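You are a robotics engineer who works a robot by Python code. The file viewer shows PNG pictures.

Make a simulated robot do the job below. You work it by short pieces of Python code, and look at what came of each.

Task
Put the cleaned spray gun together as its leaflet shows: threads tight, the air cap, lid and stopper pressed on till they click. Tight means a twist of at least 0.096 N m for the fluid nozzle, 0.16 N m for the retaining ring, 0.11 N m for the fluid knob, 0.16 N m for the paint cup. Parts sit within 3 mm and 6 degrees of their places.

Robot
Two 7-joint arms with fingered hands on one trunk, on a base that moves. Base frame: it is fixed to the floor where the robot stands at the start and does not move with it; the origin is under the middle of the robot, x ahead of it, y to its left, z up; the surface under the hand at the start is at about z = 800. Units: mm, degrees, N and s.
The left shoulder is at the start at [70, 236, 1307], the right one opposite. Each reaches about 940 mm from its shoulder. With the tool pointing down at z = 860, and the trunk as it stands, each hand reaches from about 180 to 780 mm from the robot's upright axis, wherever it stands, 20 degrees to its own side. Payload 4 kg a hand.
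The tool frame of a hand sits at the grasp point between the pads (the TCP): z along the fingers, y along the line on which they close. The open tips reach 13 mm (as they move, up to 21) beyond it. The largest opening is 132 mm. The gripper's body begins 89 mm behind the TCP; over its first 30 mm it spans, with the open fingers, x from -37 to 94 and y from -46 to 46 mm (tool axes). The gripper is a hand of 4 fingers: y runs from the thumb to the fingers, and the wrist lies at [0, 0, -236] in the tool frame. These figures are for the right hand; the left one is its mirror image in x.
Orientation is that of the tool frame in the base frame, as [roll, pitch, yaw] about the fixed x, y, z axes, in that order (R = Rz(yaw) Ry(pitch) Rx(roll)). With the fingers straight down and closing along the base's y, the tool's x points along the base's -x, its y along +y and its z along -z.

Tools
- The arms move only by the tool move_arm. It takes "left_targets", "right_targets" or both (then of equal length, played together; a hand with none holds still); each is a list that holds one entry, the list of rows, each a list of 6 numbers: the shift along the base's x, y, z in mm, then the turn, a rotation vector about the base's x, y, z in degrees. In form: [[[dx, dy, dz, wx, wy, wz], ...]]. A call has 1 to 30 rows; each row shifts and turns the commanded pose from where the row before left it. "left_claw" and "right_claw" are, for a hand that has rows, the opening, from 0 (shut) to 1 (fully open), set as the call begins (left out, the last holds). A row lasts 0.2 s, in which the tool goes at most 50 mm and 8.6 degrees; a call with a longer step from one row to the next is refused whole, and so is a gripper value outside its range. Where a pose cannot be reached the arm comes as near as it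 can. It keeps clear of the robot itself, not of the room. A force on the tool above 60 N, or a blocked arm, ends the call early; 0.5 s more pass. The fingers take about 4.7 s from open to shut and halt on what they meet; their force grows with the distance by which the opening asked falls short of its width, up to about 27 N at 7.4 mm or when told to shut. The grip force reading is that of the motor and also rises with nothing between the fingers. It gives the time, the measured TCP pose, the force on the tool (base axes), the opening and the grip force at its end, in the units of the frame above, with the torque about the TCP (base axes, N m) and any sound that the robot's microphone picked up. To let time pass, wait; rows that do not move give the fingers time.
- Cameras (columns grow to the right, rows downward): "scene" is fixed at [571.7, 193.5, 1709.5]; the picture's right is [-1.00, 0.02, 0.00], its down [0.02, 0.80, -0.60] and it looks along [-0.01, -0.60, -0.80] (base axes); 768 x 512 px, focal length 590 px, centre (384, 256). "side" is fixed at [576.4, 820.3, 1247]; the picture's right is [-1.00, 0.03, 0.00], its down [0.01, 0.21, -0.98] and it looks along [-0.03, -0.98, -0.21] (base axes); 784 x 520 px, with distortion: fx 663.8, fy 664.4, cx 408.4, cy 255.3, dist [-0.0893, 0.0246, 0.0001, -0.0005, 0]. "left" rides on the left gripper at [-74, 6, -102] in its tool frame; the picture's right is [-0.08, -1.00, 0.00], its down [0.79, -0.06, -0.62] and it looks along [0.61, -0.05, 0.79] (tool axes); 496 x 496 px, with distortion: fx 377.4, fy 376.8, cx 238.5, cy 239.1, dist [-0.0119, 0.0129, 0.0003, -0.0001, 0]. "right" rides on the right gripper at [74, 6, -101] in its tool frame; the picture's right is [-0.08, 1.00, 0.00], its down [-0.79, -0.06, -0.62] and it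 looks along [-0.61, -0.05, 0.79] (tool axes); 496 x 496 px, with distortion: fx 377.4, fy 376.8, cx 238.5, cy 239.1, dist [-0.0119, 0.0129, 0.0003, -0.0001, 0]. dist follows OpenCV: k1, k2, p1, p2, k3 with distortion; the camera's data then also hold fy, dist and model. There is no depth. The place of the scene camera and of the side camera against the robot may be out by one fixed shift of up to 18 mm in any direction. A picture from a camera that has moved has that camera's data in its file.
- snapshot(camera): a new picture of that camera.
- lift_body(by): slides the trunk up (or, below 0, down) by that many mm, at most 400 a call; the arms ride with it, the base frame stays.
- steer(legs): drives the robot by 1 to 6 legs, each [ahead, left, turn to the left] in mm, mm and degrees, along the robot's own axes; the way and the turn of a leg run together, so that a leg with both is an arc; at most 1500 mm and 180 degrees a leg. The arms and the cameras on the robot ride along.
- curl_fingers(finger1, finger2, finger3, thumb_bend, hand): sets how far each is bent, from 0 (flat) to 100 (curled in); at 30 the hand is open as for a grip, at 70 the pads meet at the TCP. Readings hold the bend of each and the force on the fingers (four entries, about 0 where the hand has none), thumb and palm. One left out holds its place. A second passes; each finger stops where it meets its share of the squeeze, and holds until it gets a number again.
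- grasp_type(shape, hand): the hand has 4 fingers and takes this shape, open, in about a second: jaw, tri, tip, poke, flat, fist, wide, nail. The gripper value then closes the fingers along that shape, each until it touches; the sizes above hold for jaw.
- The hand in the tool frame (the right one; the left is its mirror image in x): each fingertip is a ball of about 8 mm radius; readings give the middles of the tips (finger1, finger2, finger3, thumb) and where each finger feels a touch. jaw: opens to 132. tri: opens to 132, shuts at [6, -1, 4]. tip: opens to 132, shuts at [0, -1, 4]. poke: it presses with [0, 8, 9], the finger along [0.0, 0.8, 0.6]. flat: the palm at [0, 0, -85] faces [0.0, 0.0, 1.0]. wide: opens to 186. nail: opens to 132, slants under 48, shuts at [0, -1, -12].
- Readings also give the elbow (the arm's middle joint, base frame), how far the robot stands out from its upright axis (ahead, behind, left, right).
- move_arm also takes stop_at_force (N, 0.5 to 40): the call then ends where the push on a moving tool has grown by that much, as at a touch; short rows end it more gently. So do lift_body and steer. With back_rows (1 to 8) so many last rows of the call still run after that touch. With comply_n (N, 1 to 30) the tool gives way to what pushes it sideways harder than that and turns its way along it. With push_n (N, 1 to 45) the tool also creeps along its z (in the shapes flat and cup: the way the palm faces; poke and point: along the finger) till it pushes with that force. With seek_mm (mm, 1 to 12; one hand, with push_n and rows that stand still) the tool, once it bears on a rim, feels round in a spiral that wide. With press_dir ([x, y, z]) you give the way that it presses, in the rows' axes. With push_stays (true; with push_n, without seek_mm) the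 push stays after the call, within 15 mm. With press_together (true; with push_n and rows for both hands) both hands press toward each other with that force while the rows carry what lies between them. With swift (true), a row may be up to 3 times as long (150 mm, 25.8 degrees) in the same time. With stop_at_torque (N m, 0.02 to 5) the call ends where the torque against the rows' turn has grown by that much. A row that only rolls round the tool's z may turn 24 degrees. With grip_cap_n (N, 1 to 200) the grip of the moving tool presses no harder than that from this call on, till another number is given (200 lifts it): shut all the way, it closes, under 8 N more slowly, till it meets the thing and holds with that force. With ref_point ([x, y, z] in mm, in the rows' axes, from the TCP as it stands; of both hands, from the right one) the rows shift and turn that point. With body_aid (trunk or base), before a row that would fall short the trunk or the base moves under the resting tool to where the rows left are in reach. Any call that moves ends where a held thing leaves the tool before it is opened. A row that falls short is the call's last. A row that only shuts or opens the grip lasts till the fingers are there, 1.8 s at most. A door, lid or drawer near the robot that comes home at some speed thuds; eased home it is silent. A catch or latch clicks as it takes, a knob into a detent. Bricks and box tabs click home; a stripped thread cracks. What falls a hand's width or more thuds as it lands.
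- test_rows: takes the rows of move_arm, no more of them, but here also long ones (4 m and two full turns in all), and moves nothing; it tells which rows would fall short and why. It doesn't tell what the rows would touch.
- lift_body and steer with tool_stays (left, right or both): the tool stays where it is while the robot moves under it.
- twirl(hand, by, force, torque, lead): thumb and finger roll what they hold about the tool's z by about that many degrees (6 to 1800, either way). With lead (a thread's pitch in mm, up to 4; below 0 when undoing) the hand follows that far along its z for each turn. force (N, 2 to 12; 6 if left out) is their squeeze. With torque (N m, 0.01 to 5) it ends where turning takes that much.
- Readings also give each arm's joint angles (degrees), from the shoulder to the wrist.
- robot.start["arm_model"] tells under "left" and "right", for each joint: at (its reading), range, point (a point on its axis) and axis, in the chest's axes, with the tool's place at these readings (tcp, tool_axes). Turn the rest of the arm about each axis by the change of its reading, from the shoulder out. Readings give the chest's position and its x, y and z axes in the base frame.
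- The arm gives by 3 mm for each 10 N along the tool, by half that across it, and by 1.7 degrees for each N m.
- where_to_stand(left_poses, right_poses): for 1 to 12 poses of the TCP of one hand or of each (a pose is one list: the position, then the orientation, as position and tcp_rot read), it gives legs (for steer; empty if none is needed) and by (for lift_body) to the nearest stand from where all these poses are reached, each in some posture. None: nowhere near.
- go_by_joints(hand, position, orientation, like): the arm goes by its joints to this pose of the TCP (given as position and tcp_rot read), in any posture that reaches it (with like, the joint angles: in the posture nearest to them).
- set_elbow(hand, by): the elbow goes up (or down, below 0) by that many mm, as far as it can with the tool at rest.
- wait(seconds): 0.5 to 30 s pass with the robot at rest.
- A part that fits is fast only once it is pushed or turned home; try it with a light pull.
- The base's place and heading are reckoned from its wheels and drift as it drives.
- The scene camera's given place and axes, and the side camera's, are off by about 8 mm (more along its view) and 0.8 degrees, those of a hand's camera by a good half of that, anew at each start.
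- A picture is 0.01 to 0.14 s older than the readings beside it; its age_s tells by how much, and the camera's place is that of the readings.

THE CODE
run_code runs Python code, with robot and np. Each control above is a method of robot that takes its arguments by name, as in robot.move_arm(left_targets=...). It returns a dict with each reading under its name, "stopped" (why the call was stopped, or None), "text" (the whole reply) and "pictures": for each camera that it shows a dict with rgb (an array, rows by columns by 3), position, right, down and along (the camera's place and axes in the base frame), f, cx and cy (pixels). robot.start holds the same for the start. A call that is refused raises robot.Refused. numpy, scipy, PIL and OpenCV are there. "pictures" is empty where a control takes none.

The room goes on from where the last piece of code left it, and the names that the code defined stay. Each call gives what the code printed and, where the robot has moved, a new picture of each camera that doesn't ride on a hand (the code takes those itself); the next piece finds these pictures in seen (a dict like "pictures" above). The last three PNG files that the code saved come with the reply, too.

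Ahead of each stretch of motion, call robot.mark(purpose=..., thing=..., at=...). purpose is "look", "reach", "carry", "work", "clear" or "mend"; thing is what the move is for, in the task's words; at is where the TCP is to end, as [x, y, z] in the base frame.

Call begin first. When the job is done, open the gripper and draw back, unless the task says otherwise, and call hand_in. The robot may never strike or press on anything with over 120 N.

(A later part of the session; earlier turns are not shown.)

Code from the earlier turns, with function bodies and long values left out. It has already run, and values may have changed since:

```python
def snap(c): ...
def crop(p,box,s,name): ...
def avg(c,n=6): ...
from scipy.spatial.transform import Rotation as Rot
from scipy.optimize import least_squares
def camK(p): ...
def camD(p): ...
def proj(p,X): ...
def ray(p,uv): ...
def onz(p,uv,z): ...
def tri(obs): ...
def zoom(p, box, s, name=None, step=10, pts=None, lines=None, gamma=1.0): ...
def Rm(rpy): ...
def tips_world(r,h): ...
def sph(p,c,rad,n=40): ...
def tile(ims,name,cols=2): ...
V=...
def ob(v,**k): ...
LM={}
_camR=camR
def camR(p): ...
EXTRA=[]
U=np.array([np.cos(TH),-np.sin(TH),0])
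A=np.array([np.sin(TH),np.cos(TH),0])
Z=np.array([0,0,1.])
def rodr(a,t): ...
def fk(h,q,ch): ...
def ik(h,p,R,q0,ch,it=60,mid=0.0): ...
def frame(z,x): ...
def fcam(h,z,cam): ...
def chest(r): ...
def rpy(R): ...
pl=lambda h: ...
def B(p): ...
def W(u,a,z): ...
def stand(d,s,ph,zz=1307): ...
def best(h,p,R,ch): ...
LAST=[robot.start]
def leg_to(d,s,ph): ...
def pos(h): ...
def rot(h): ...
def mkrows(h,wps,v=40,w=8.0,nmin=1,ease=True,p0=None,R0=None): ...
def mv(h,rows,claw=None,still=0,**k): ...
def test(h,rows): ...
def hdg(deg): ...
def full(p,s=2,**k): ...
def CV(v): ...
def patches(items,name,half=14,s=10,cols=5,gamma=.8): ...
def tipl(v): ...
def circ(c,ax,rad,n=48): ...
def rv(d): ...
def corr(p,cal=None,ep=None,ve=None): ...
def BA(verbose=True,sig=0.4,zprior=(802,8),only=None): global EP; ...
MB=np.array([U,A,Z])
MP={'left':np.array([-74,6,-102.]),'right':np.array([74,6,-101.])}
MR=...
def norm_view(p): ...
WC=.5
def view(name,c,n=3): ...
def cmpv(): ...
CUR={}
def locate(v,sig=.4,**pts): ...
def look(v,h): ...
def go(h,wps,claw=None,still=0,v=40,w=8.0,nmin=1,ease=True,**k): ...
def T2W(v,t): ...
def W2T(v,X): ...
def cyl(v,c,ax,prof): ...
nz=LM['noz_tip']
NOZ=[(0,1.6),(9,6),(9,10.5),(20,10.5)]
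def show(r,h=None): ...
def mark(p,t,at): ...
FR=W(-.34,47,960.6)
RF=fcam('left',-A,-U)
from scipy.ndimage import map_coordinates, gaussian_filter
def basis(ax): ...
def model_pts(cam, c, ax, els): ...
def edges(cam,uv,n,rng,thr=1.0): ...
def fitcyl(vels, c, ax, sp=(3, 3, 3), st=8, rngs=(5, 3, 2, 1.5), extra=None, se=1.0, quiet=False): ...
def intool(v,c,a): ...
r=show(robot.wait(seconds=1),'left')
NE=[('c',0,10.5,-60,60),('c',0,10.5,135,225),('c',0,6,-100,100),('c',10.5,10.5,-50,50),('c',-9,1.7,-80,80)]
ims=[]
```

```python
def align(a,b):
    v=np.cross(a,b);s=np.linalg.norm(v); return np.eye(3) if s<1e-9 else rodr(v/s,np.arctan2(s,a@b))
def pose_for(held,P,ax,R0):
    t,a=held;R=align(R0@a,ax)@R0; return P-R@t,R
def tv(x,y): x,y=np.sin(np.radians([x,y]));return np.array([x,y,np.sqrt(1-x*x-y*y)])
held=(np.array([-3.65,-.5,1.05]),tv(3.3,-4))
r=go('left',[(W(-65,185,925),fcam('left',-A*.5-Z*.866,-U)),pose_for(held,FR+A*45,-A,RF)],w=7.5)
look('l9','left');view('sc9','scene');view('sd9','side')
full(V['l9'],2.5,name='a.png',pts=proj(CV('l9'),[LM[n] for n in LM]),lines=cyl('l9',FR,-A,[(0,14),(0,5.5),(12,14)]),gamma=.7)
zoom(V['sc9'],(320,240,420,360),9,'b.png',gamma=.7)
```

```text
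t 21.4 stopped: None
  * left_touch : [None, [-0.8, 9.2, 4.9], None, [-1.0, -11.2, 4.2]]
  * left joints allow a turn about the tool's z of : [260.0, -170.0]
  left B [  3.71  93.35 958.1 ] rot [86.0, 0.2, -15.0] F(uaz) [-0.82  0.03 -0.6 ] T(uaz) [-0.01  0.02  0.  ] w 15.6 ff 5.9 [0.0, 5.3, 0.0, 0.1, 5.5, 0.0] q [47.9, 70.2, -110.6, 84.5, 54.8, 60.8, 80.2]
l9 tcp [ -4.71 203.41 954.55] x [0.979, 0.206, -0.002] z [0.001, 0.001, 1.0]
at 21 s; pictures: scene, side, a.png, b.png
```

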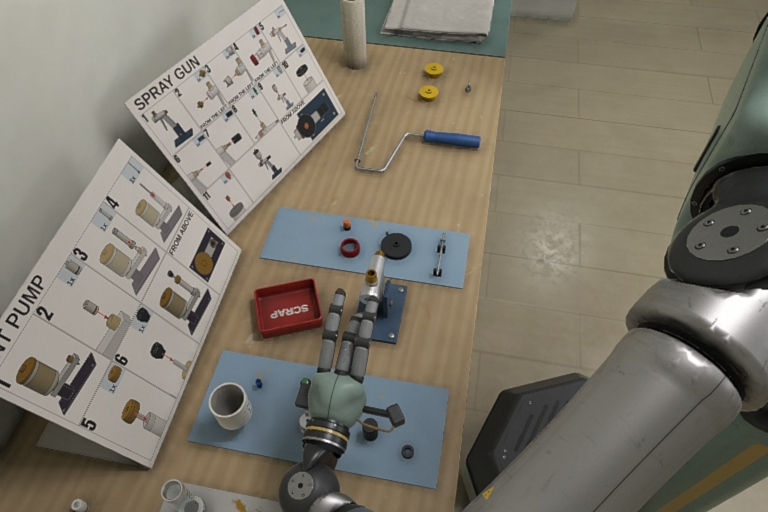

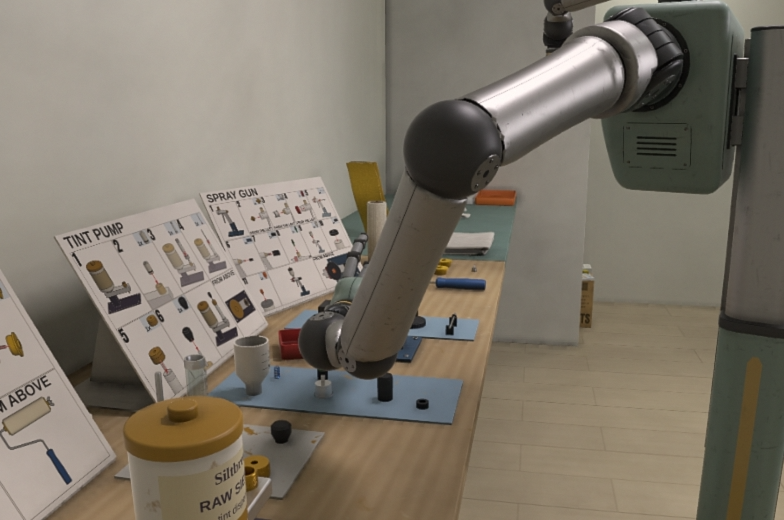

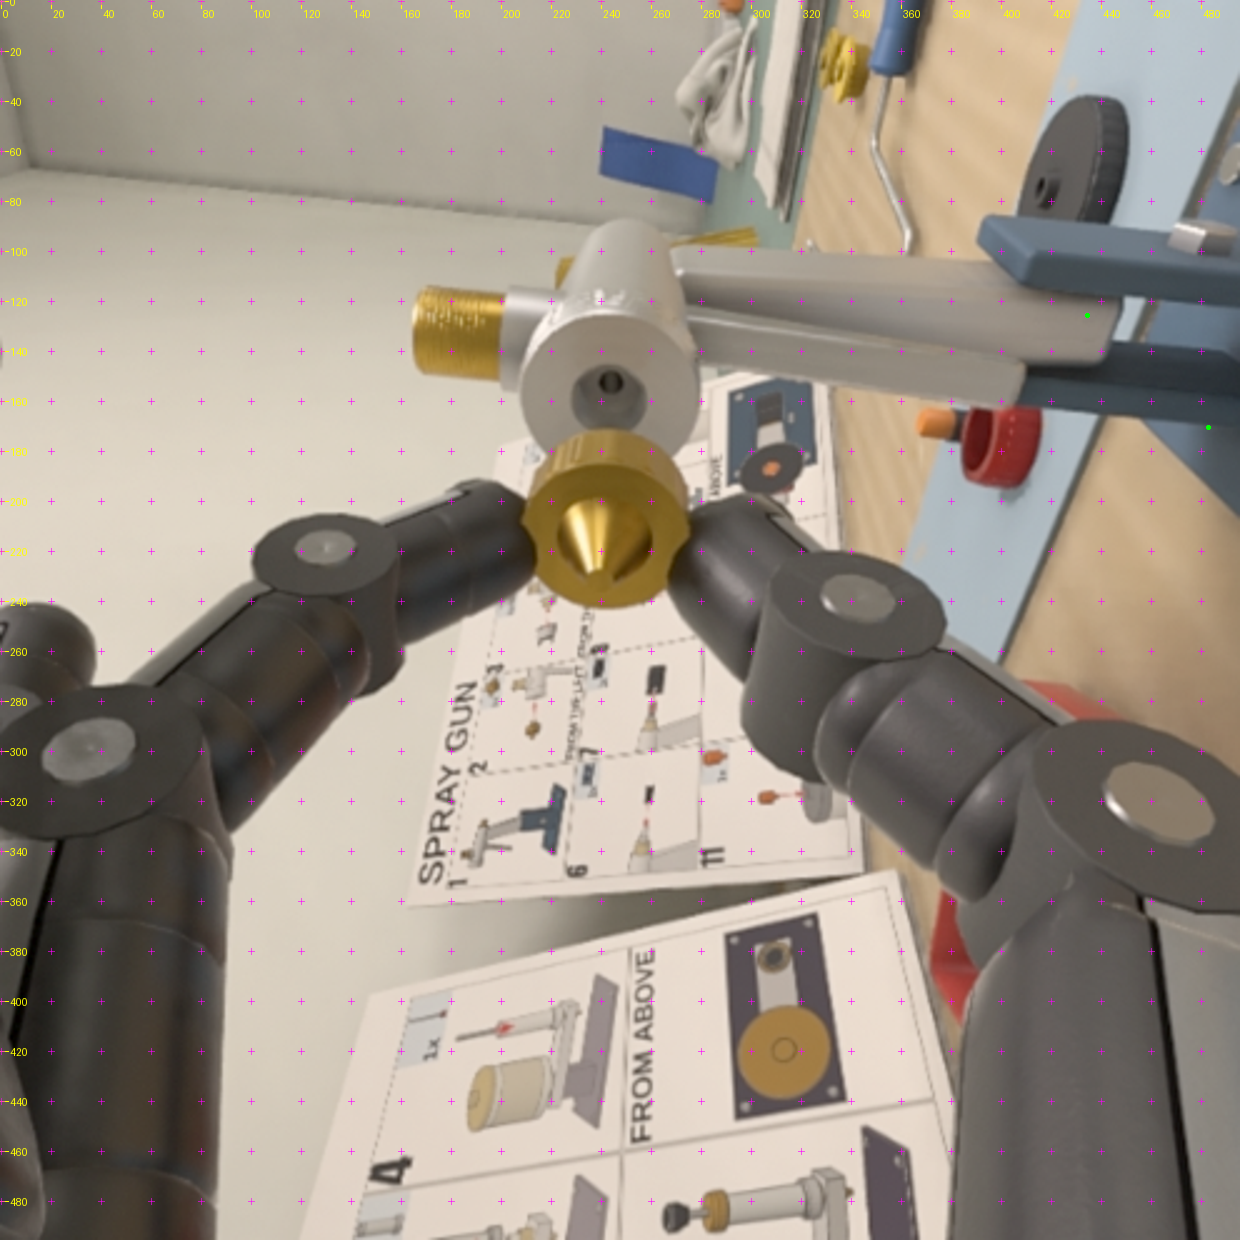

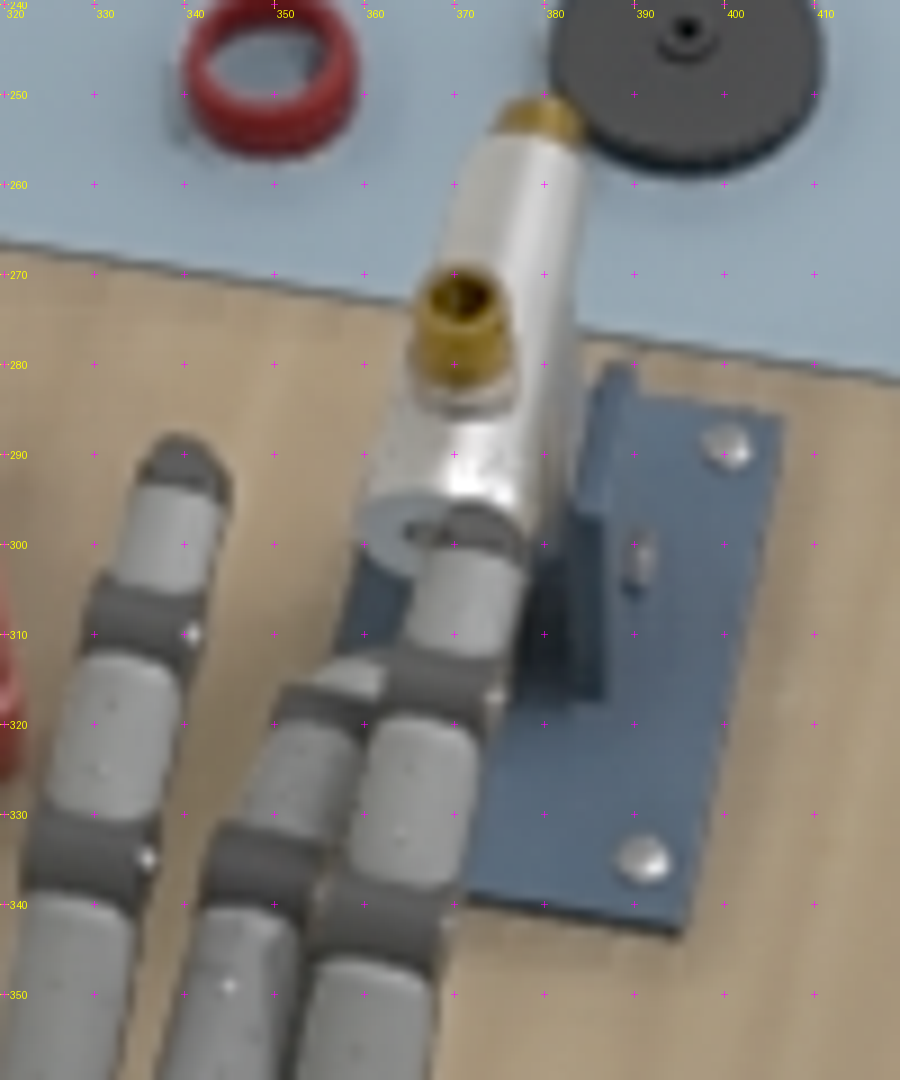

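```python
p=V['l9'];CUR.clear()
print(p['Rt_r'],p['Rt_c'],p['Rt'],p['tcp_r'],p['tcp_c'],p['right'],p['down'],p['along'],sep='\n')
import scipy;print(scipy.__version__)
```

```text
[[ 0.97  0.02 -0.26]
 [-0.26  0.07 -0.96]
 [-0.    1.    0.07]]
[[ 0.97 -0.26 -0.  ]
 [ 0.02  0.07  1.  ]
 [-0.26 -0.96  0.07]]
[[ 1. -0.  0.]
 [ 0.  1.  0.]
 [-0. -0.  1.]]
[ 602.8 -239.4  958.1]
[631.51 -20.51 951.  ]
[-0.1  -0.04 -0.99]
[ 0.92  0.39 -0.11]
[ 0.39 -0.92  0.  ]
1.16.1
at 21 s; pictures: none, as the robot has not moved
```

```python
def norm_view(p):
    h=p['cam']
    if 'tcp_r' not in p: p['tcp_r']=p['tcp'];p['Rt_r']=p['Rt'];p['pos_raw']=np.array(p['position'])
    if 'pos_raw' not in p: p['pos_raw']=p['tcp_c']+p['Rt_c']@MP[h]
    p['Rt_c']=_camR(p).T@MR[h];p['tcp_c']=p['pos_raw']-p['Rt_c']@MP[h]
    p['Rt']=Rot.from_matrix([p['Rt_r'],p['Rt_c']]).mean().as_matrix();p['tcp']=WC*p['tcp_c']+(1-WC)*p['tcp_r']
    p['position']=p['tcp']+p['Rt']@MP[h];p['_R']=MR[h]@p['Rt'].T
for v in V:
    if 'tcp' in V[v]: norm_view(V[v])
locate('l9')
GF=lambda e:[('c',0,14+e[0],-110,110),('c',0,5.7+e[1],-130,130)]
c,a,e,pp=fitcyl({'l9':GF},FR,-A,extra=[0,0],st=.2,sp=(1.5,1.5,1.5))
cn,an,e2,pn=fitcyl({'l9':NE},T2W('l9',held[0]),-A);intool('l9',cn,an)
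print(proj(CV('l9'),c))
zoom(V['l9'],(155,80,305,255),7,'a.png',pts=np.vstack([pp['l9'],pn['l9']]),lines=cyl('l9',LM['inlet'],-Z,[(0,7.5),(15,7.5)]),gamma=.8)
patches([('l9',n) for n in ['lid','ring','stop','mR_fl','bolt_BR']],'b.png',half=24,s=8,cols=3)
```

```text
l9 tcp [  4.28  92.47 958.19] x [0.998, -0.056, -0.003] z [-0.056, -0.996, 0.069]
fit c [  0.61  47.46 959.56] ax [-0.0, -1.0, -0.0] extra [0.47 0.48] sd [0.66 1.57 0.04 0.2  0.2  0.17 0.08] med 0.16 n 55
fit c [  0.29  91.65 957.87] ax [-0.005, -1.0, 0.0] extra [] sd [0.22 0.38 0.04 0.43 0.43] med 0.3 n 76
  in tool [-3.94 -0.41  1.03] tilt x,y deg [ 2.92 -3.93]
[[243.2  160.23]]
at 21 s; pictures: a.png, b.png
```

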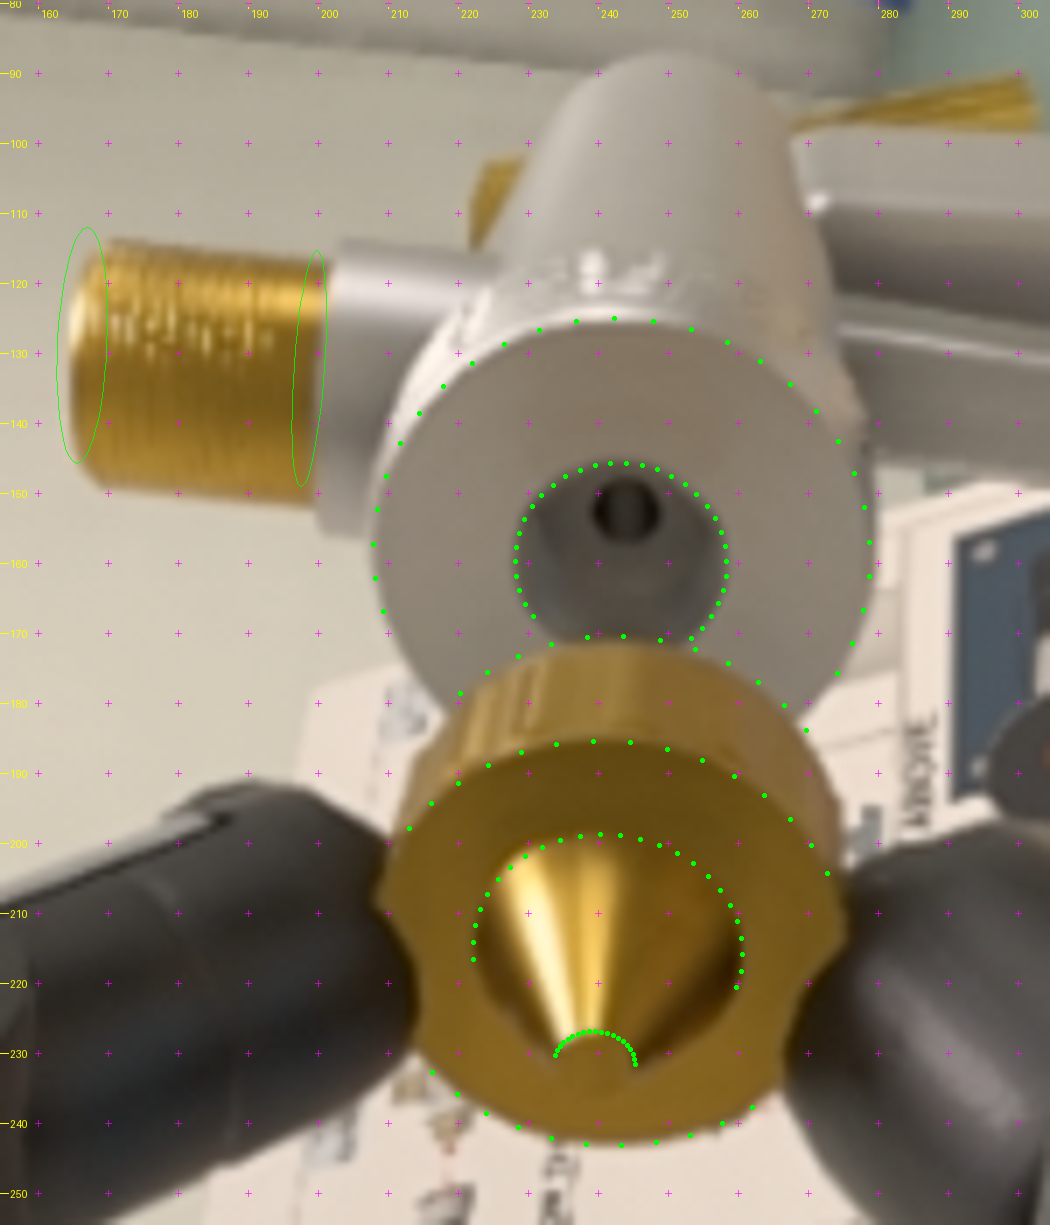

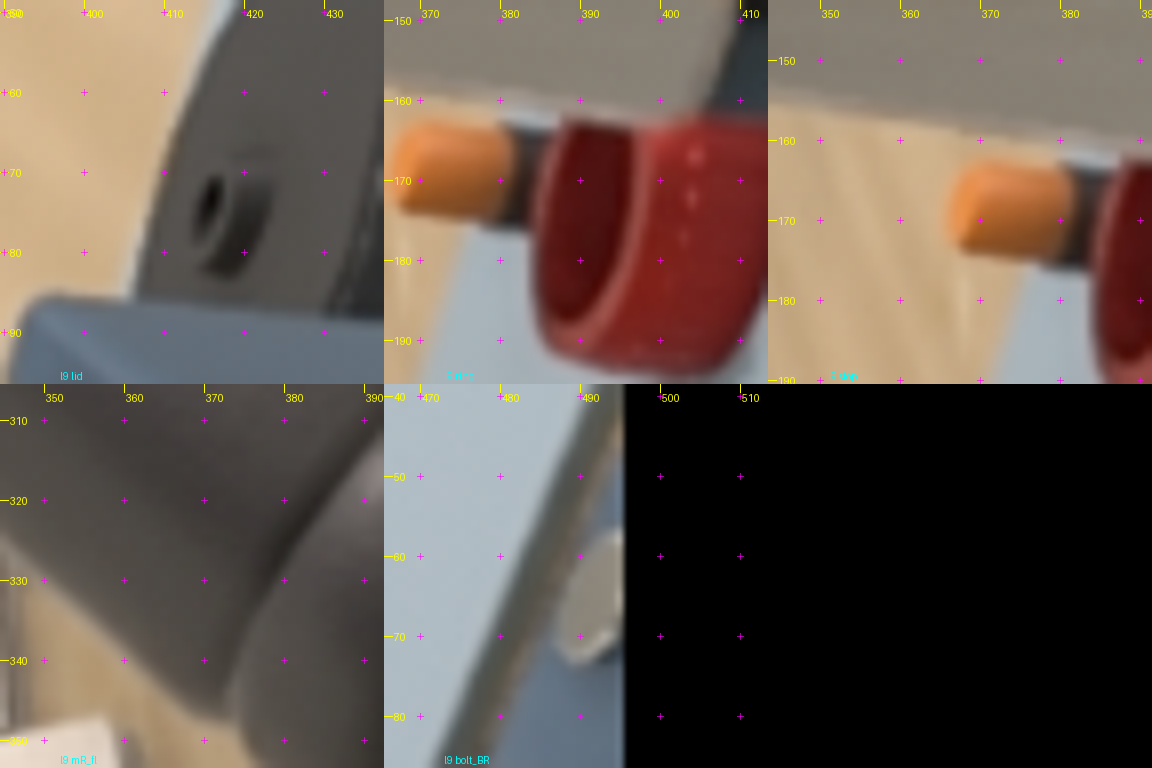

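```python
ob('l9',front=(243.2,160.2),inlet=(167.8,131.3),lid=(415.4,74.7),stop=(368.8,168.3),ring=(391.3,174))
ob('l2',front=(359.6,142.7))
EXTRA[:]=[lambda L,zm:((L['front']-L['inlet'])@U)/.1, lambda L,zm:(L['noz_tip']-9*Z-L['noz_c'])/.3]
BA();cmpv()
FR=LM['front']
cn,an,e2,pn=fitcyl({'l9':NE},T2W('l9',held[0]),-A);held=intool('l9',cn,an)
print('rel',MB@(cn-FR))
```

```text
scene [ 3.96 -2.46 -0.17 -0.57 -0.52  0.  ] +- [2.15 2.06 1.62 0.11 0.12 0.09]
side [ 0.87  7.16  1.17 -0.51 -0.23 -0.18] +- [1.72 1.4  2.4  0.07 0.08 0.08]
left [ 0.24 -1.21  7.16 -0.01 -0.01  0.08] +- [0.41 0.46 0.53 0.07 0.07 0.08]
right [1.64 7.   0.6  0.09 0.05 0.53] +- [2.   2.33 1.25 0.21 0.19 0.17]
ep [-0.25  1.21  0.2 ] zm 803.59 0.73 cost 45.5
pl_FR [-39.6   29.86 806.24] [0.46 0.5  0.84] 5
pl_FL [ 38.82  30.75 806.47] [0.61 0.63 1.01] 3
pl_BR [-39.17 -88.12 807.7 ] [0.5  0.6  0.95] 4
bolt_FR [-29.52  19.09 810.84] [0.46 0.5  0.83] 6
bolt_BR [-29.36 -76.95 810.77] [0.48 0.57 0.88] 5
bolt_FL [ 29.12  19.3  809.77] [0.6  0.64 1.03] 3
ring [  81.75 -151.29  819.56] [0.59 0.84 0.82] 5
stop [ 100.26 -204.26  824.57] [0.63 0.95 0.87] 5
lid [  -3.85 -173.46  819.28] [0.53 0.81 0.84] 5
ntip [ -90.57 -114.38  819.5 ] [0.53 0.65 0.94] 4
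nend [ -90.88 -212.97  821.56] [0.56 0.7  1.06] 4
front [ -0.29  46.97 959.77] [0.5  0.51 0.57] 4
inlet [ -0.31  23.24 995.98] [0.49 0.54 0.59] 4
washer [ 121.32 -391.33  805.89] [0.87 1.55 1.25] 4
noz_tip [-91.12 211.45 832.25] [0.54 0.47 0.81] 4
knob_top [-29.87 193.45 842.69] [0.6  0.48 0.75] 4
cap_top [ 69.48 197.57 823.37] [0.72 0.54 0.76] 4
fil_top [ 89.45 136.99 833.97] [0.66 0.53 0.74] 5
spr_top [165.39 148.75 822.13] [0.85 0.73 0.91] 3
cup_top [179.32 212.61 889.38] [0.9  0.69 0.76] 3
bolt_BL [ 28.38 -76.59 811.35] [0.7  0.7  1.36] 2
noz_c [-91.35 211.38 823.13] [0.56 0.47 0.85] 3
sc0 rms 0.23 []
sd0 rms 0.25 []
l0 rms 0.11 [] ve(u,a,z) [-0.06 -0.22  0.19] [-0.02  0.02  0.01]
r0 rms 0.17 [] ve(u,a,z) [ 0.05  0.23 -0.09] [ 0.01  0.01 -0.01]
l1 rms 0.22 [] ve(u,a,z) [ 0.21 -0.3  -0.15] [-0.01 -0.02  0.01]
l2 rms 0.2 [] ve(u,a,z) [0.2  0.3  0.66] [0.03 0.01 0.04]
l3 rms 0.21 [] ve(u,a,z) [-0.19 -0.2  -0.73] [-0.04  0.04 -0.03]
l4 rms 0.26 [] ve(u,a,z) [ 0.04  0.04 -0.4 ] [ 0.04 -0.05 -0.05]
l5 rms 0.04 [] ve(u,a,z) [0.3  0.5  0.24] [ 0. -0. -0.]
l9 rms 0.13 [] ve(u,a,z) [-0.57 -0.34  0.26] [-0.03  0.01  0.01]
[('sd0', [-0.2, 0.1]), ('sd0', [-0.1, -0.1]), ('sd0', [0.4, 0.3]), ('sc0', [0.1, -0.6]), ('sc0', [-0.2, -0.4]), ('sc0', [-0.0, -0.5]), ('sd4', [-0.1, -0.3]), ('sd4', [0.1, -0.3]), ('l4', [-0.7, 1.2]), ('l4', [-1.2, 0.5])]
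l0 [-158.36  294.37 1192.93] read [ 0.46 -0.02 -0.33] cam [-0.34  0.46 -0.05]
r0 [-107.02 -232.95 1217.96] read [ 0.32  0.79 -0.56] cam [-0.42 -1.25  0.73]
l1 [ -58.08 -192.04 1191.05] read [-0.19  0.8   0.35] cam [-0.23 -0.2  -0.04]
l2 [ -75.66   13.19 1091.23] read [-0.88 -0.03 -1.03] cam [ 0.49 -0.57 -0.28]
l3 [-105.4   185.87  973.69] read [-0.36  0.18  0.51] cam [0.74 0.22 0.94]
l4 [-88.48 209.45 861.15] read [-1.54 -0.07  1.05] cam [ 1.45 -0.01 -0.25]
l5 [-90.32 210.17 825.45] read [-0.83 -1.23  0.25] cam [ 0.22  0.24 -0.74] fk [-1.36  2.69  0.15]
l9 [  3.71  92.13 958.46] read [-0.    1.22 -0.36] cam [ 1.14 -0.53 -0.17] fk [-2.9   3.26  1.59]
fit c [ -0.23  90.65 958.03] ax [0.007, -1.0, -0.013] extra [] sd [0.2  0.35 0.04 0.43 0.39] med 0.29 n 78
  in tool [-3.85 -0.55  1.67] tilt x,y deg [ 3.6  -4.71]
rel [ 0.06 43.68 -1.73]
at 21 s; pictures: none, as the robot has not moved
```

```python
def lin(h,d,n=3,w=(0,0,0),**k):
    CUR.pop(h,None); return mv(h,[list(np.array(d,float)@MB/n)+list(np.array(w,float)@MB/n)]*n,**k)
r=lin('left',(0,-21,1.8),4,stop_at_force=3)
look('l10','left')
GFa=[('c',0,14.4,-75,75),('s',14,70,12.5,1),('s',14,70,12.5,-1)]
def gunfront(v,arc=75,show_=True):
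    c,a,e,pp=fitcyl({v:[('c',0,14.45,-arc,arc)]},FR,-A,st=.05,sp=(.7,.7,.7),quiet=True)
    c2,a,e,p2=fitcyl({v:[('s',2,13,7.75,1),('s',2,13,7.75,-1),('c',14.2,7.75,-60,60)]},LM['inlet'],-Z,st=.05,sp=(.7,.7,.7),quiet=True)
    locate(v,front=proj(CV(v),c)[0],inlet=proj(CV(v),c2)[0]);return np.vstack([pp[v],p2[v]])
pp=gunfront('l10')
cn,an,e2,pn=fitcyl({'l10':NE},T2W('l10',held[0]),-A);held=intool('l10',cn,an);print('rel',MB@(cn-FR))
zoom(V['l10'],(140,100,305,255),7,'a.png',pts=np.vstack([pp,pn['l10']]),gamma=.8)
```

```text
t 22.8 stopped: None
  * left_touch : [None, [-1.7, 8.5, 5.2], None, [-1.8, -11.2, 3.8]]
  * left joints allow a turn about the tool's z of : [260.0, -170.0]
  left B [  5.15  71.89 961.  ] rot [86.0, 0.2, -14.9] F(uaz) [-0.22  0.06 -0.7 ] T(uaz) [-0.01  0.01  0.  ] w 15.6 ff 5.5 [0.0, 5.1, 0.0, 0.0, 5.4, 0.0] q [50.7, 69.6, -112.2, 87.3, 50.8, 58.1, 76.8]
l10 tcp [  4.81  71.13 962.19] x [0.999, -0.054, -0.003] z [-0.054, -0.996, 0.07]
res {'front': [1.0, -0.1], 'inlet': [-1.2, 0.1]} ve [-0.93  0.99 -0.24] [-0.04  0.01 -0.  ]
l10 tcp [  3.89  72.12 961.95] x [0.999, -0.054, -0.003] z [-0.054, -0.996, 0.071]
fit c [ -0.26  71.11 961.46] ax [-0.006, -1.0, -0.0] extra [] sd [0.22 0.36 0.04 0.38 0.47] med 0.33 n 78
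  in tool [-4.08 -0.59  1.2 ] tilt x,y deg [ 2.75 -4.05]
rel [ 0.03 24.13  1.7 ]
at 23 s; pictures: scene, side, a.png
```

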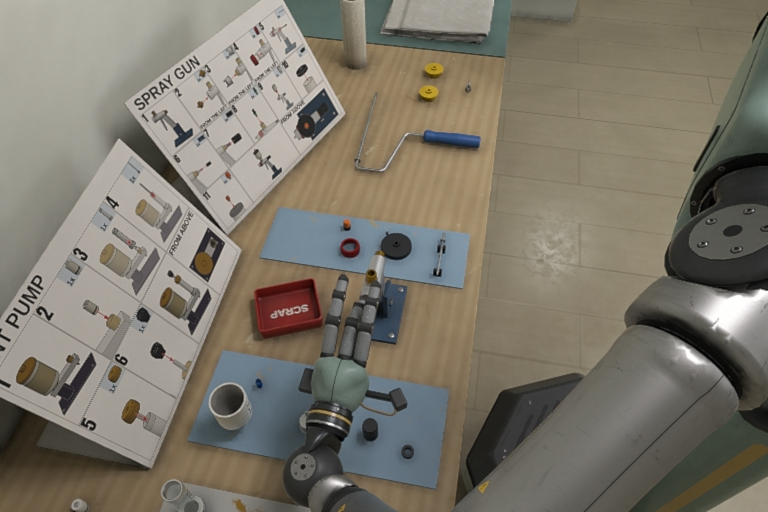

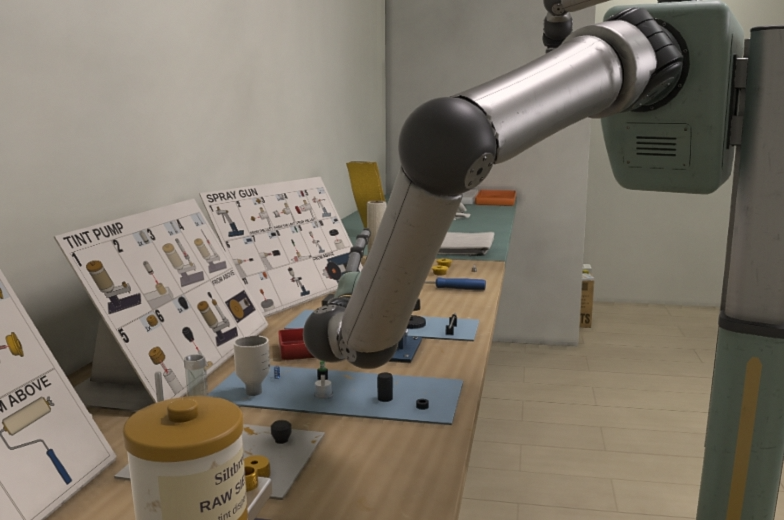

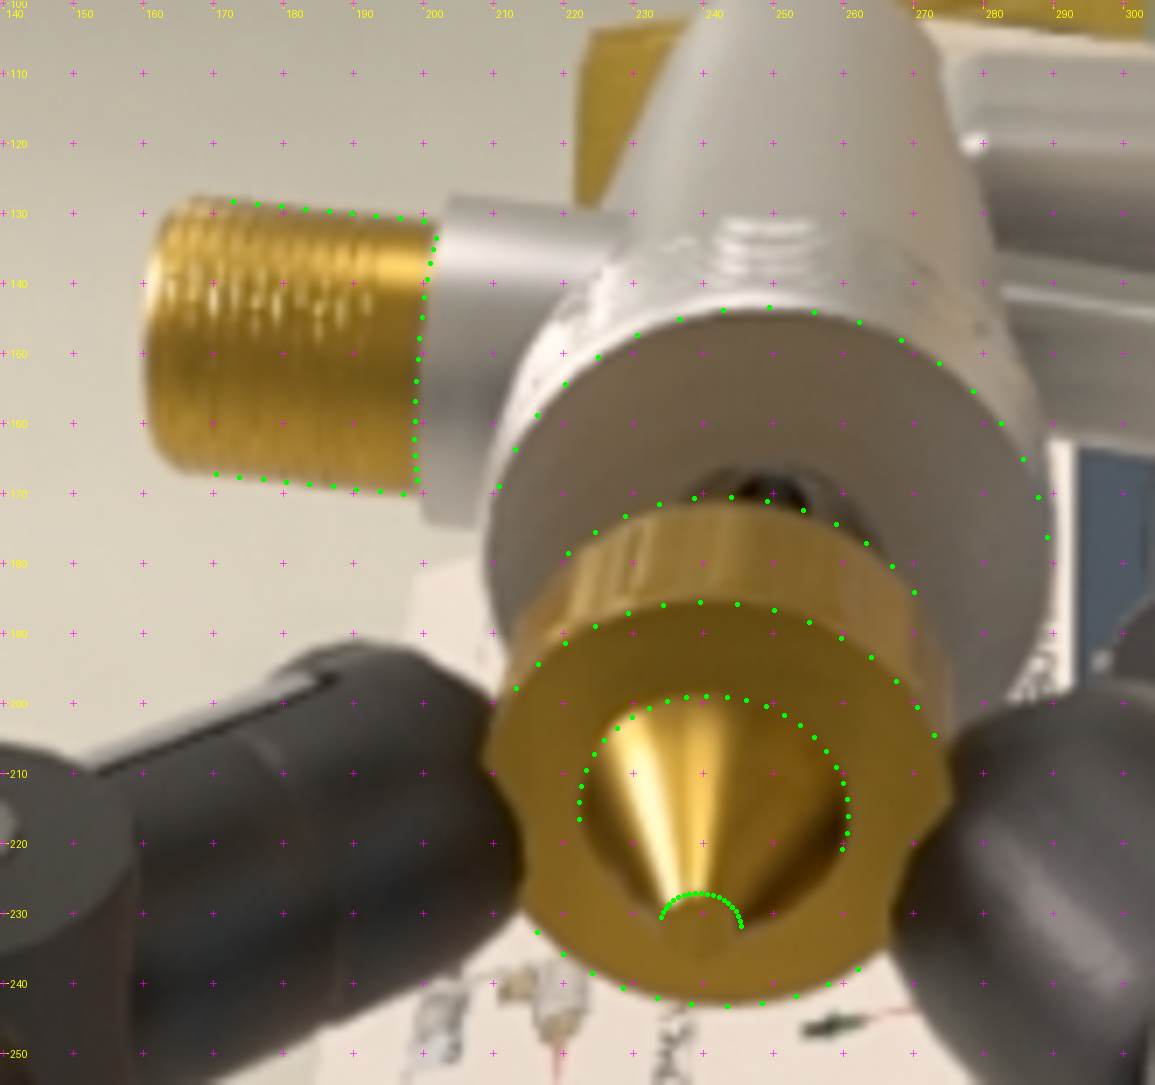

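```python
def rowsB(ds): return [list(np.array(d[:3],float)@MB)+(list(np.array(d[3:],float)@MB) if len(d)>3 else [0,0,0]) for d in ds]
CUR.clear()
r=mv('left',rowsB([(0,-1,-.9),(0,-1.5,-.8)]+[(0,-1.2,0)]*10),stop_at_force=2.5)
def chk_noz(v):
    global held,cn
    look(v,'left');pp=gunfront(v)
    cn,an,e2,pn=fitcyl({v:NE},T2W(v,held[0]),-A);held=intool(v,cn,an);print('rel',MB@(cn-FR))
    zoom(V[v],(140,110,315,265),7,'a.png',pts=np.vstack([pp,pn[v]]),gamma=.8)
chk_noz('l11')
```

```text
t 25.2 stopped: stopped in row 10 (left hand): the force on the tool changed by as much as was asked; the commanded pose now lies on the row's line, as far along as the tool got
  * left_touch : [None, [-3.1, 9.1, 4.9], None, [-1.7, -11.6, 4.0]]
  * left joints allow a turn about the tool's z of : [260.0, -170.0]
  * stopped in row 10 (left hand) : the force on the tool changed by as much as was asked; the commanded pose now lies on the row's line, as far along as the tool got
  left B [  5.    60.41 960.5 ] rot [86.0, 0.2, -14.9] F(uaz) [ 1.58  1.25 -0.8 ] T(uaz) [-0.01  0.03  0.03] w 14.8 ff 7.7 [0.0, 5.7, 0.0, 0.1, 6.8, 0.0] q [51.3, 68.9, -112.3, 87.7, 49.5, 57.1, 75.8]
l11 tcp [  5.28  61.13 960.27] x [0.998, -0.055, -0.003] z [-0.055, -0.996, 0.07]
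res {'front': [0.7, -0.2], 'inlet': [-1.2, 0.3]} ve [-0.2   1.58  0.37] [-0.05  0.02  0.01]
l11 tcp [  5.07  62.7  960.65] x [0.998, -0.055, -0.003] z [-0.054, -0.996, 0.07]
fit c [ -0.93  61.34 960.04] ax [0.006, -1.0, 0.005] extra [] sd [0.15 0.28 0.03 0.32 0.43] med 0.18 n 71
  in tool [-5.92 -0.74  1.64] tilt x,y deg [ 3.49 -3.7 ]
rel [-0.64 14.37  0.28]
at 25 s; pictures: scene, side, a.png
```

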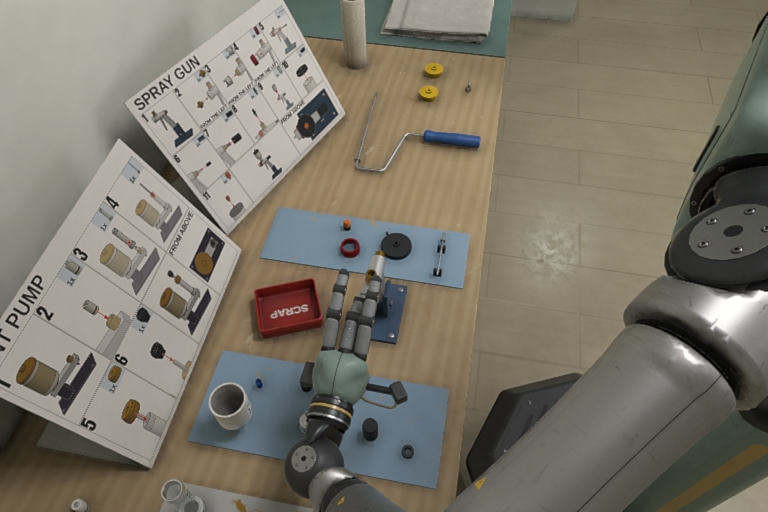

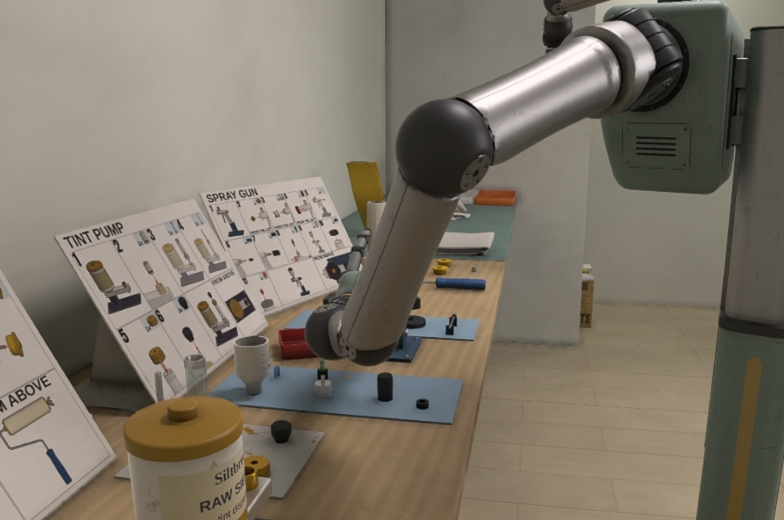

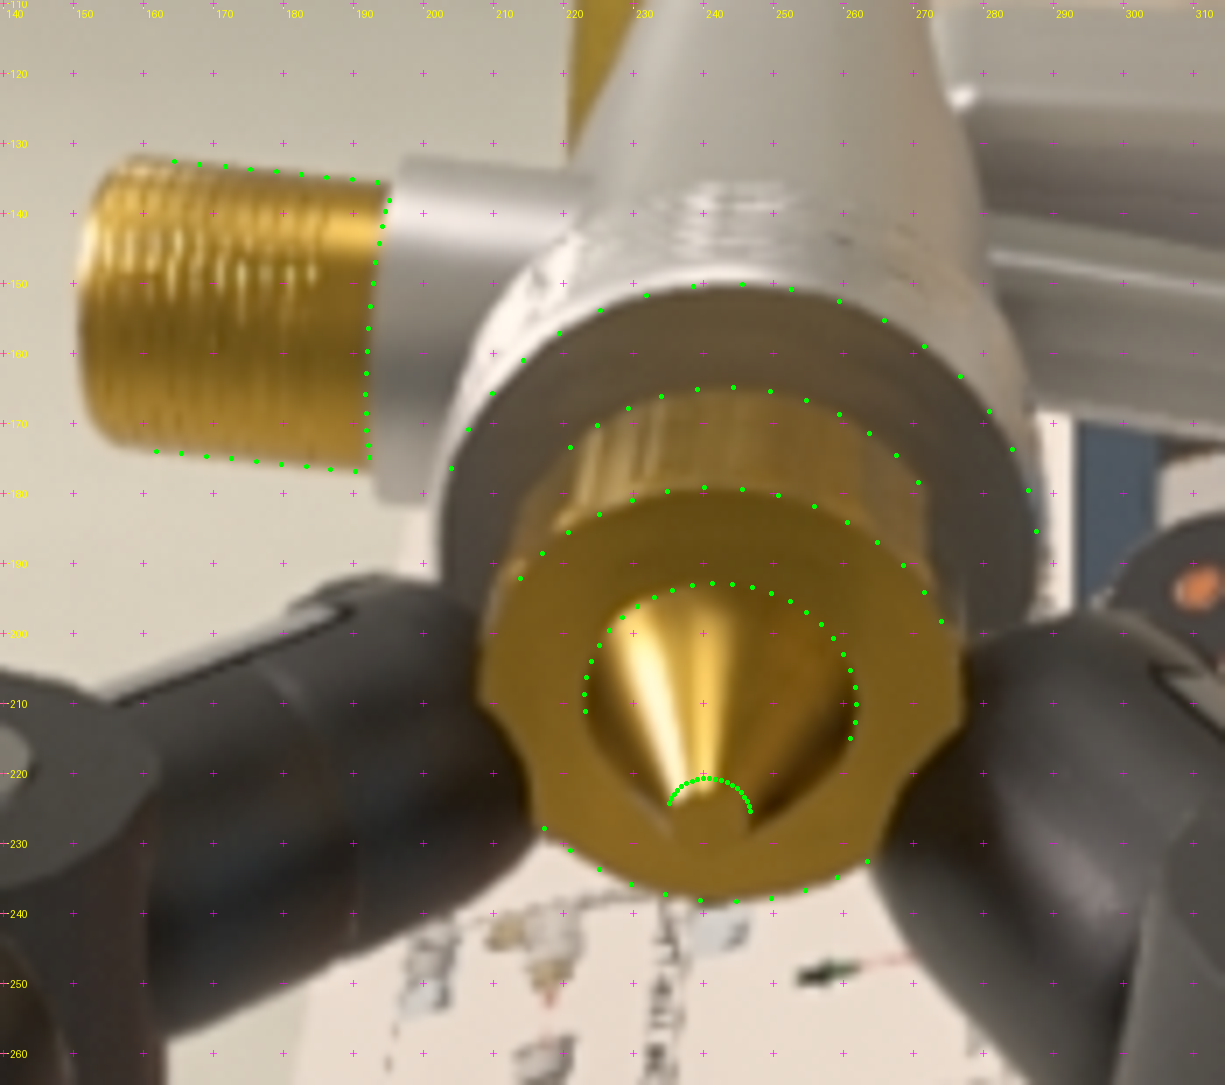

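```python
def turn(h,axis_pt,ax,deg,step=8,first=None,**k):
    p0=CUR.pop(h,(pos(h),))[0]; d=axis_pt-p0; d=d-ax*(d@ax); n=int(np.ceil(abs(deg)/step))
    rows=[[0,0,0]+list(ax*deg/n) for i in range(n)]
    if first is not None: rows[0][:3]=list(first); d=d-first
    return mv(h,rows,ref_point=[float(x) for x in d],**k)
mark('work','fluid nozzle',FR+A*12)
r=turn('left',FR,-A,96,first=-U*.7,push_n=2.5,press_dir=list(-A),stop_at_torque=0.12)
look('l12','left')
cn,an,e2,pn=fitcyl({'l12':NE},T2W('l12',held[0]),-A,rngs=(8,5,3,2,1.5));held=intool('l12',cn,an);print('rel',MB@(cn-FR))
zoom(V['l12'],(140,90,340,280),6,'a.png',pts=pn['l12'],lines=cyl('l12',FR,-A,[(0,14.45)]),gamma=.7)
```

```text
t 28.1 stopped: None
  * left_touch : [None, [-2.5, 9.2, 4.8], None, [-1.8, -10.5, 2.8]]
  * left joints allow a turn about the tool's z of : [150.0, -210.0]
  left B [ -2.02  60.78 966.9 ] rot [-123.5, -83.3, -162.3] F(uaz) [1.03 2.87 4.6 ] T(uaz) [0.01 0.02 0.01] w 15.7 ff 14.5 [0.1, 13.2, 0.0, 0.1, 14.5, 0.0] q [75.1, 72.0, -136.1, 96.0, 41.4, 51.0, -26.2]
l12 tcp [ -1.77  60.49 966.89] x [-0.101, -0.058, 0.993] z [-0.066, -0.996, -0.065]
fit c [ -0.55  60.1  960.97] ax [0.005, -1.0, 0.003] extra [] sd [0.03 0.27 0.14 0.37 0.33] med 0.24 n 79
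  in tool [-5.98 -0.67  0.7 ] tilt x,y deg [ 3.47 -4.41]
rel [-0.26 13.13  1.2 ]
at 28 s; pictures: scene, side, a.png
```

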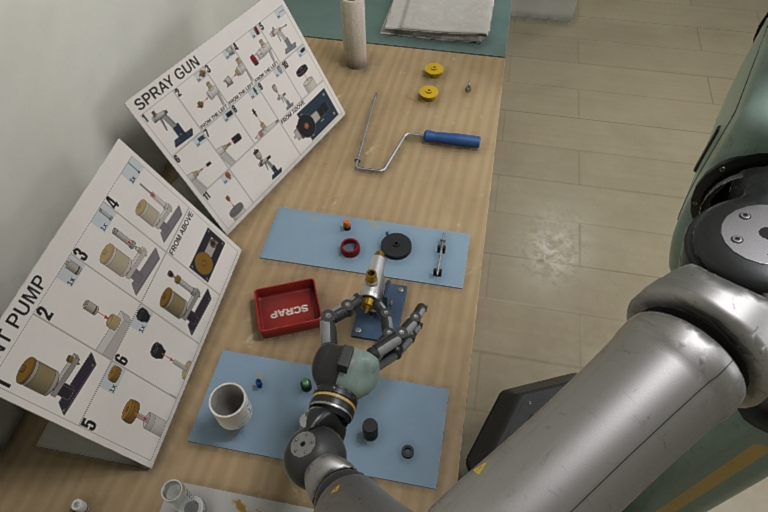

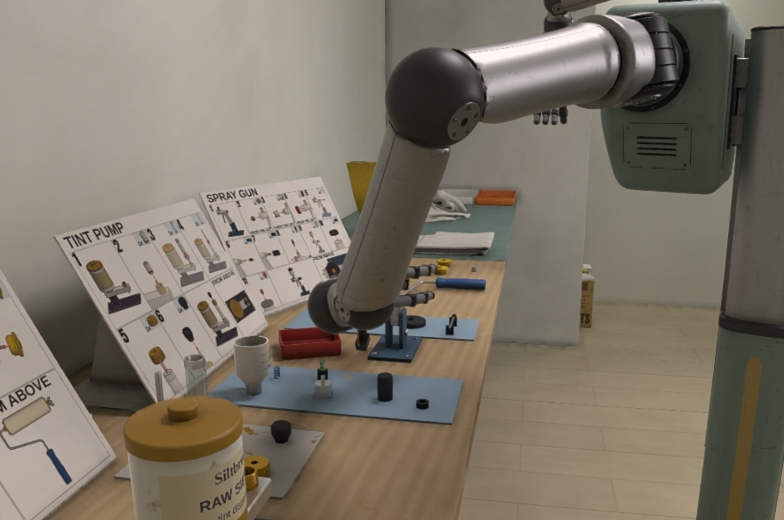

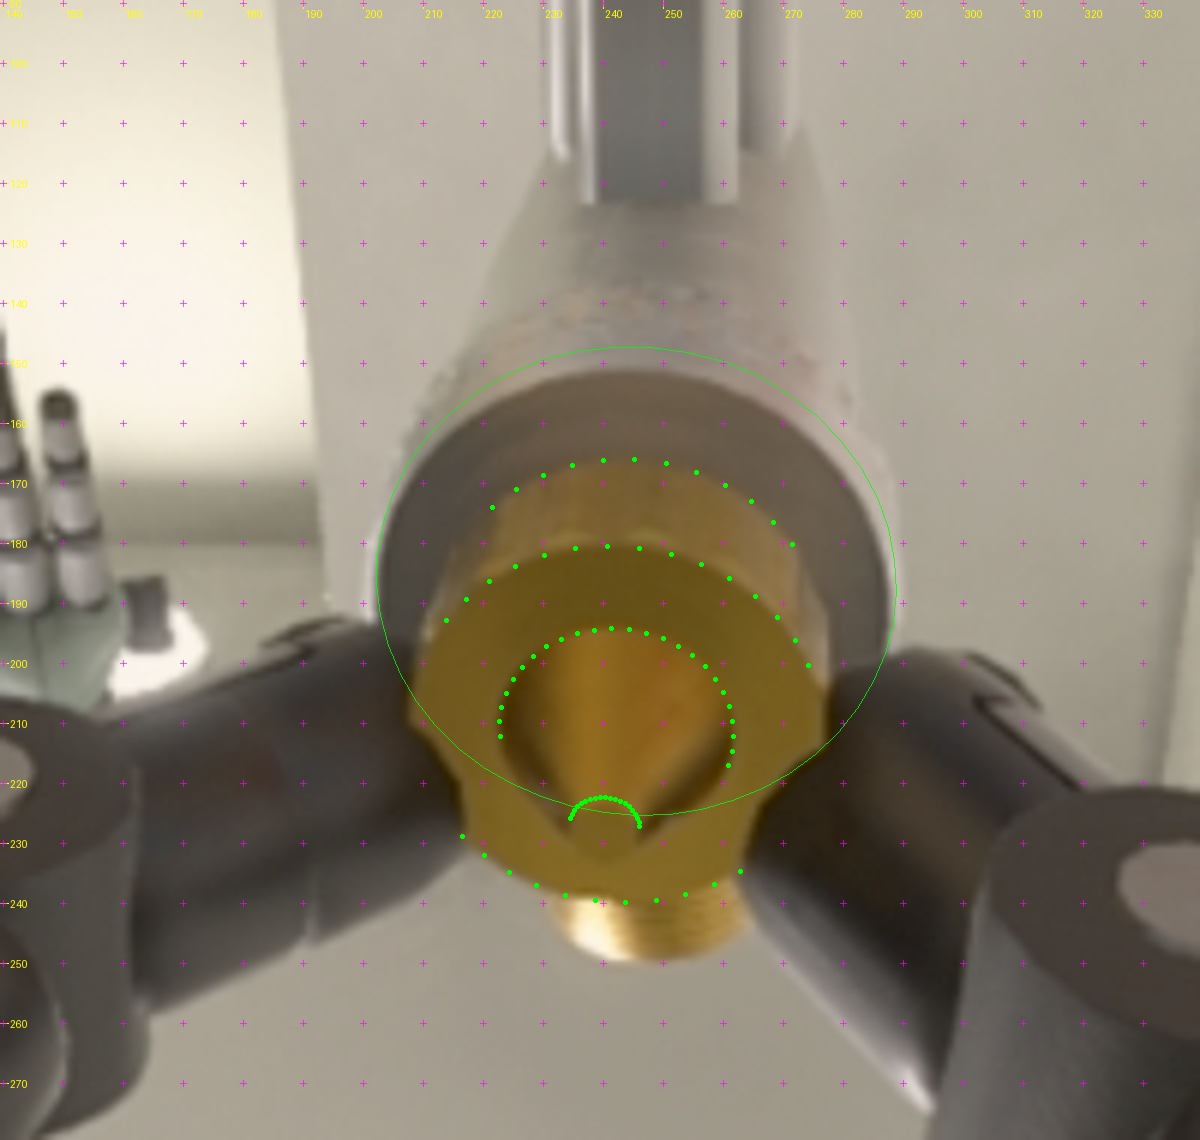

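```python
r=turn('left',cn,-A,120,push_n=2.5,press_dir=list(-A),stop_at_torque=0.12)
def chk2(v):
    global held,cn
    look(v,'left')
    c,a,e,pp=fitcyl({v:[('c',0,14.1,-75,75)]},FR,-A,st=.05,sp=(.7,.7,.7),quiet=True);locate(v,front=proj(CV(v),c)[0])
    cn,an,e2,pn=fitcyl({v:NE},FR+A*12.5,-A,rngs=(6,4,3,2,1.5),sp=(.4,2,.4));held=intool(v,cn,an);print('rel',MB@(cn-FR))
    zoom(V[v],(140,110,340,280),6,'a.png',pts=np.vstack([pn[v],pp[v]]),gamma=.7)
chk2('l13')
```

```text
t 31.4 stopped: None
  * left_touch : [None, [-3.3, 7.1, 5.3], None, [-4.5, -10.6, 3.9]]
  * left joints allow a turn about the tool's z of : [30.0, -330.0]
  left B [ -6.86  59.97 952.9 ] rot [-91.9, 35.6, 172.2] F(uaz) [-4.27  1.86 -1.  ] T(uaz) [0.02 0.04 0.01] w 14.7 ff 14.0 [0.0, 12.6, 0.1, 0.0, 10.3, 0.0] q [74.6, 68.1, -146.9, 97.3, 58.2, 39.6, -143.5]
l13 tcp [ -6.84  60.33 953.43] x [-0.81, -0.058, -0.583] z [0.09, -0.996, -0.026]
res {'front': [0.0, -0.0]} ve [ 0.28 -0.2   0.29] [-0. -0.  0.]
l13 tcp [ -6.56  60.14 953.73] x [-0.81, -0.058, -0.583] z [0.09, -0.996, -0.026]
fit c [ -0.07  60.72 960.05] ax [0.004, -0.999, 0.033] extra [] sd [0.15 0.34 0.13 0.46 0.39] med 0.29 n 77
  in tool [-8.98 -1.34 -0.17] tilt x,y deg [ 2.  -5.6]
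rel [ 0.22 13.75  0.29]
at 31 s; pictures: scene, side, a.png
```

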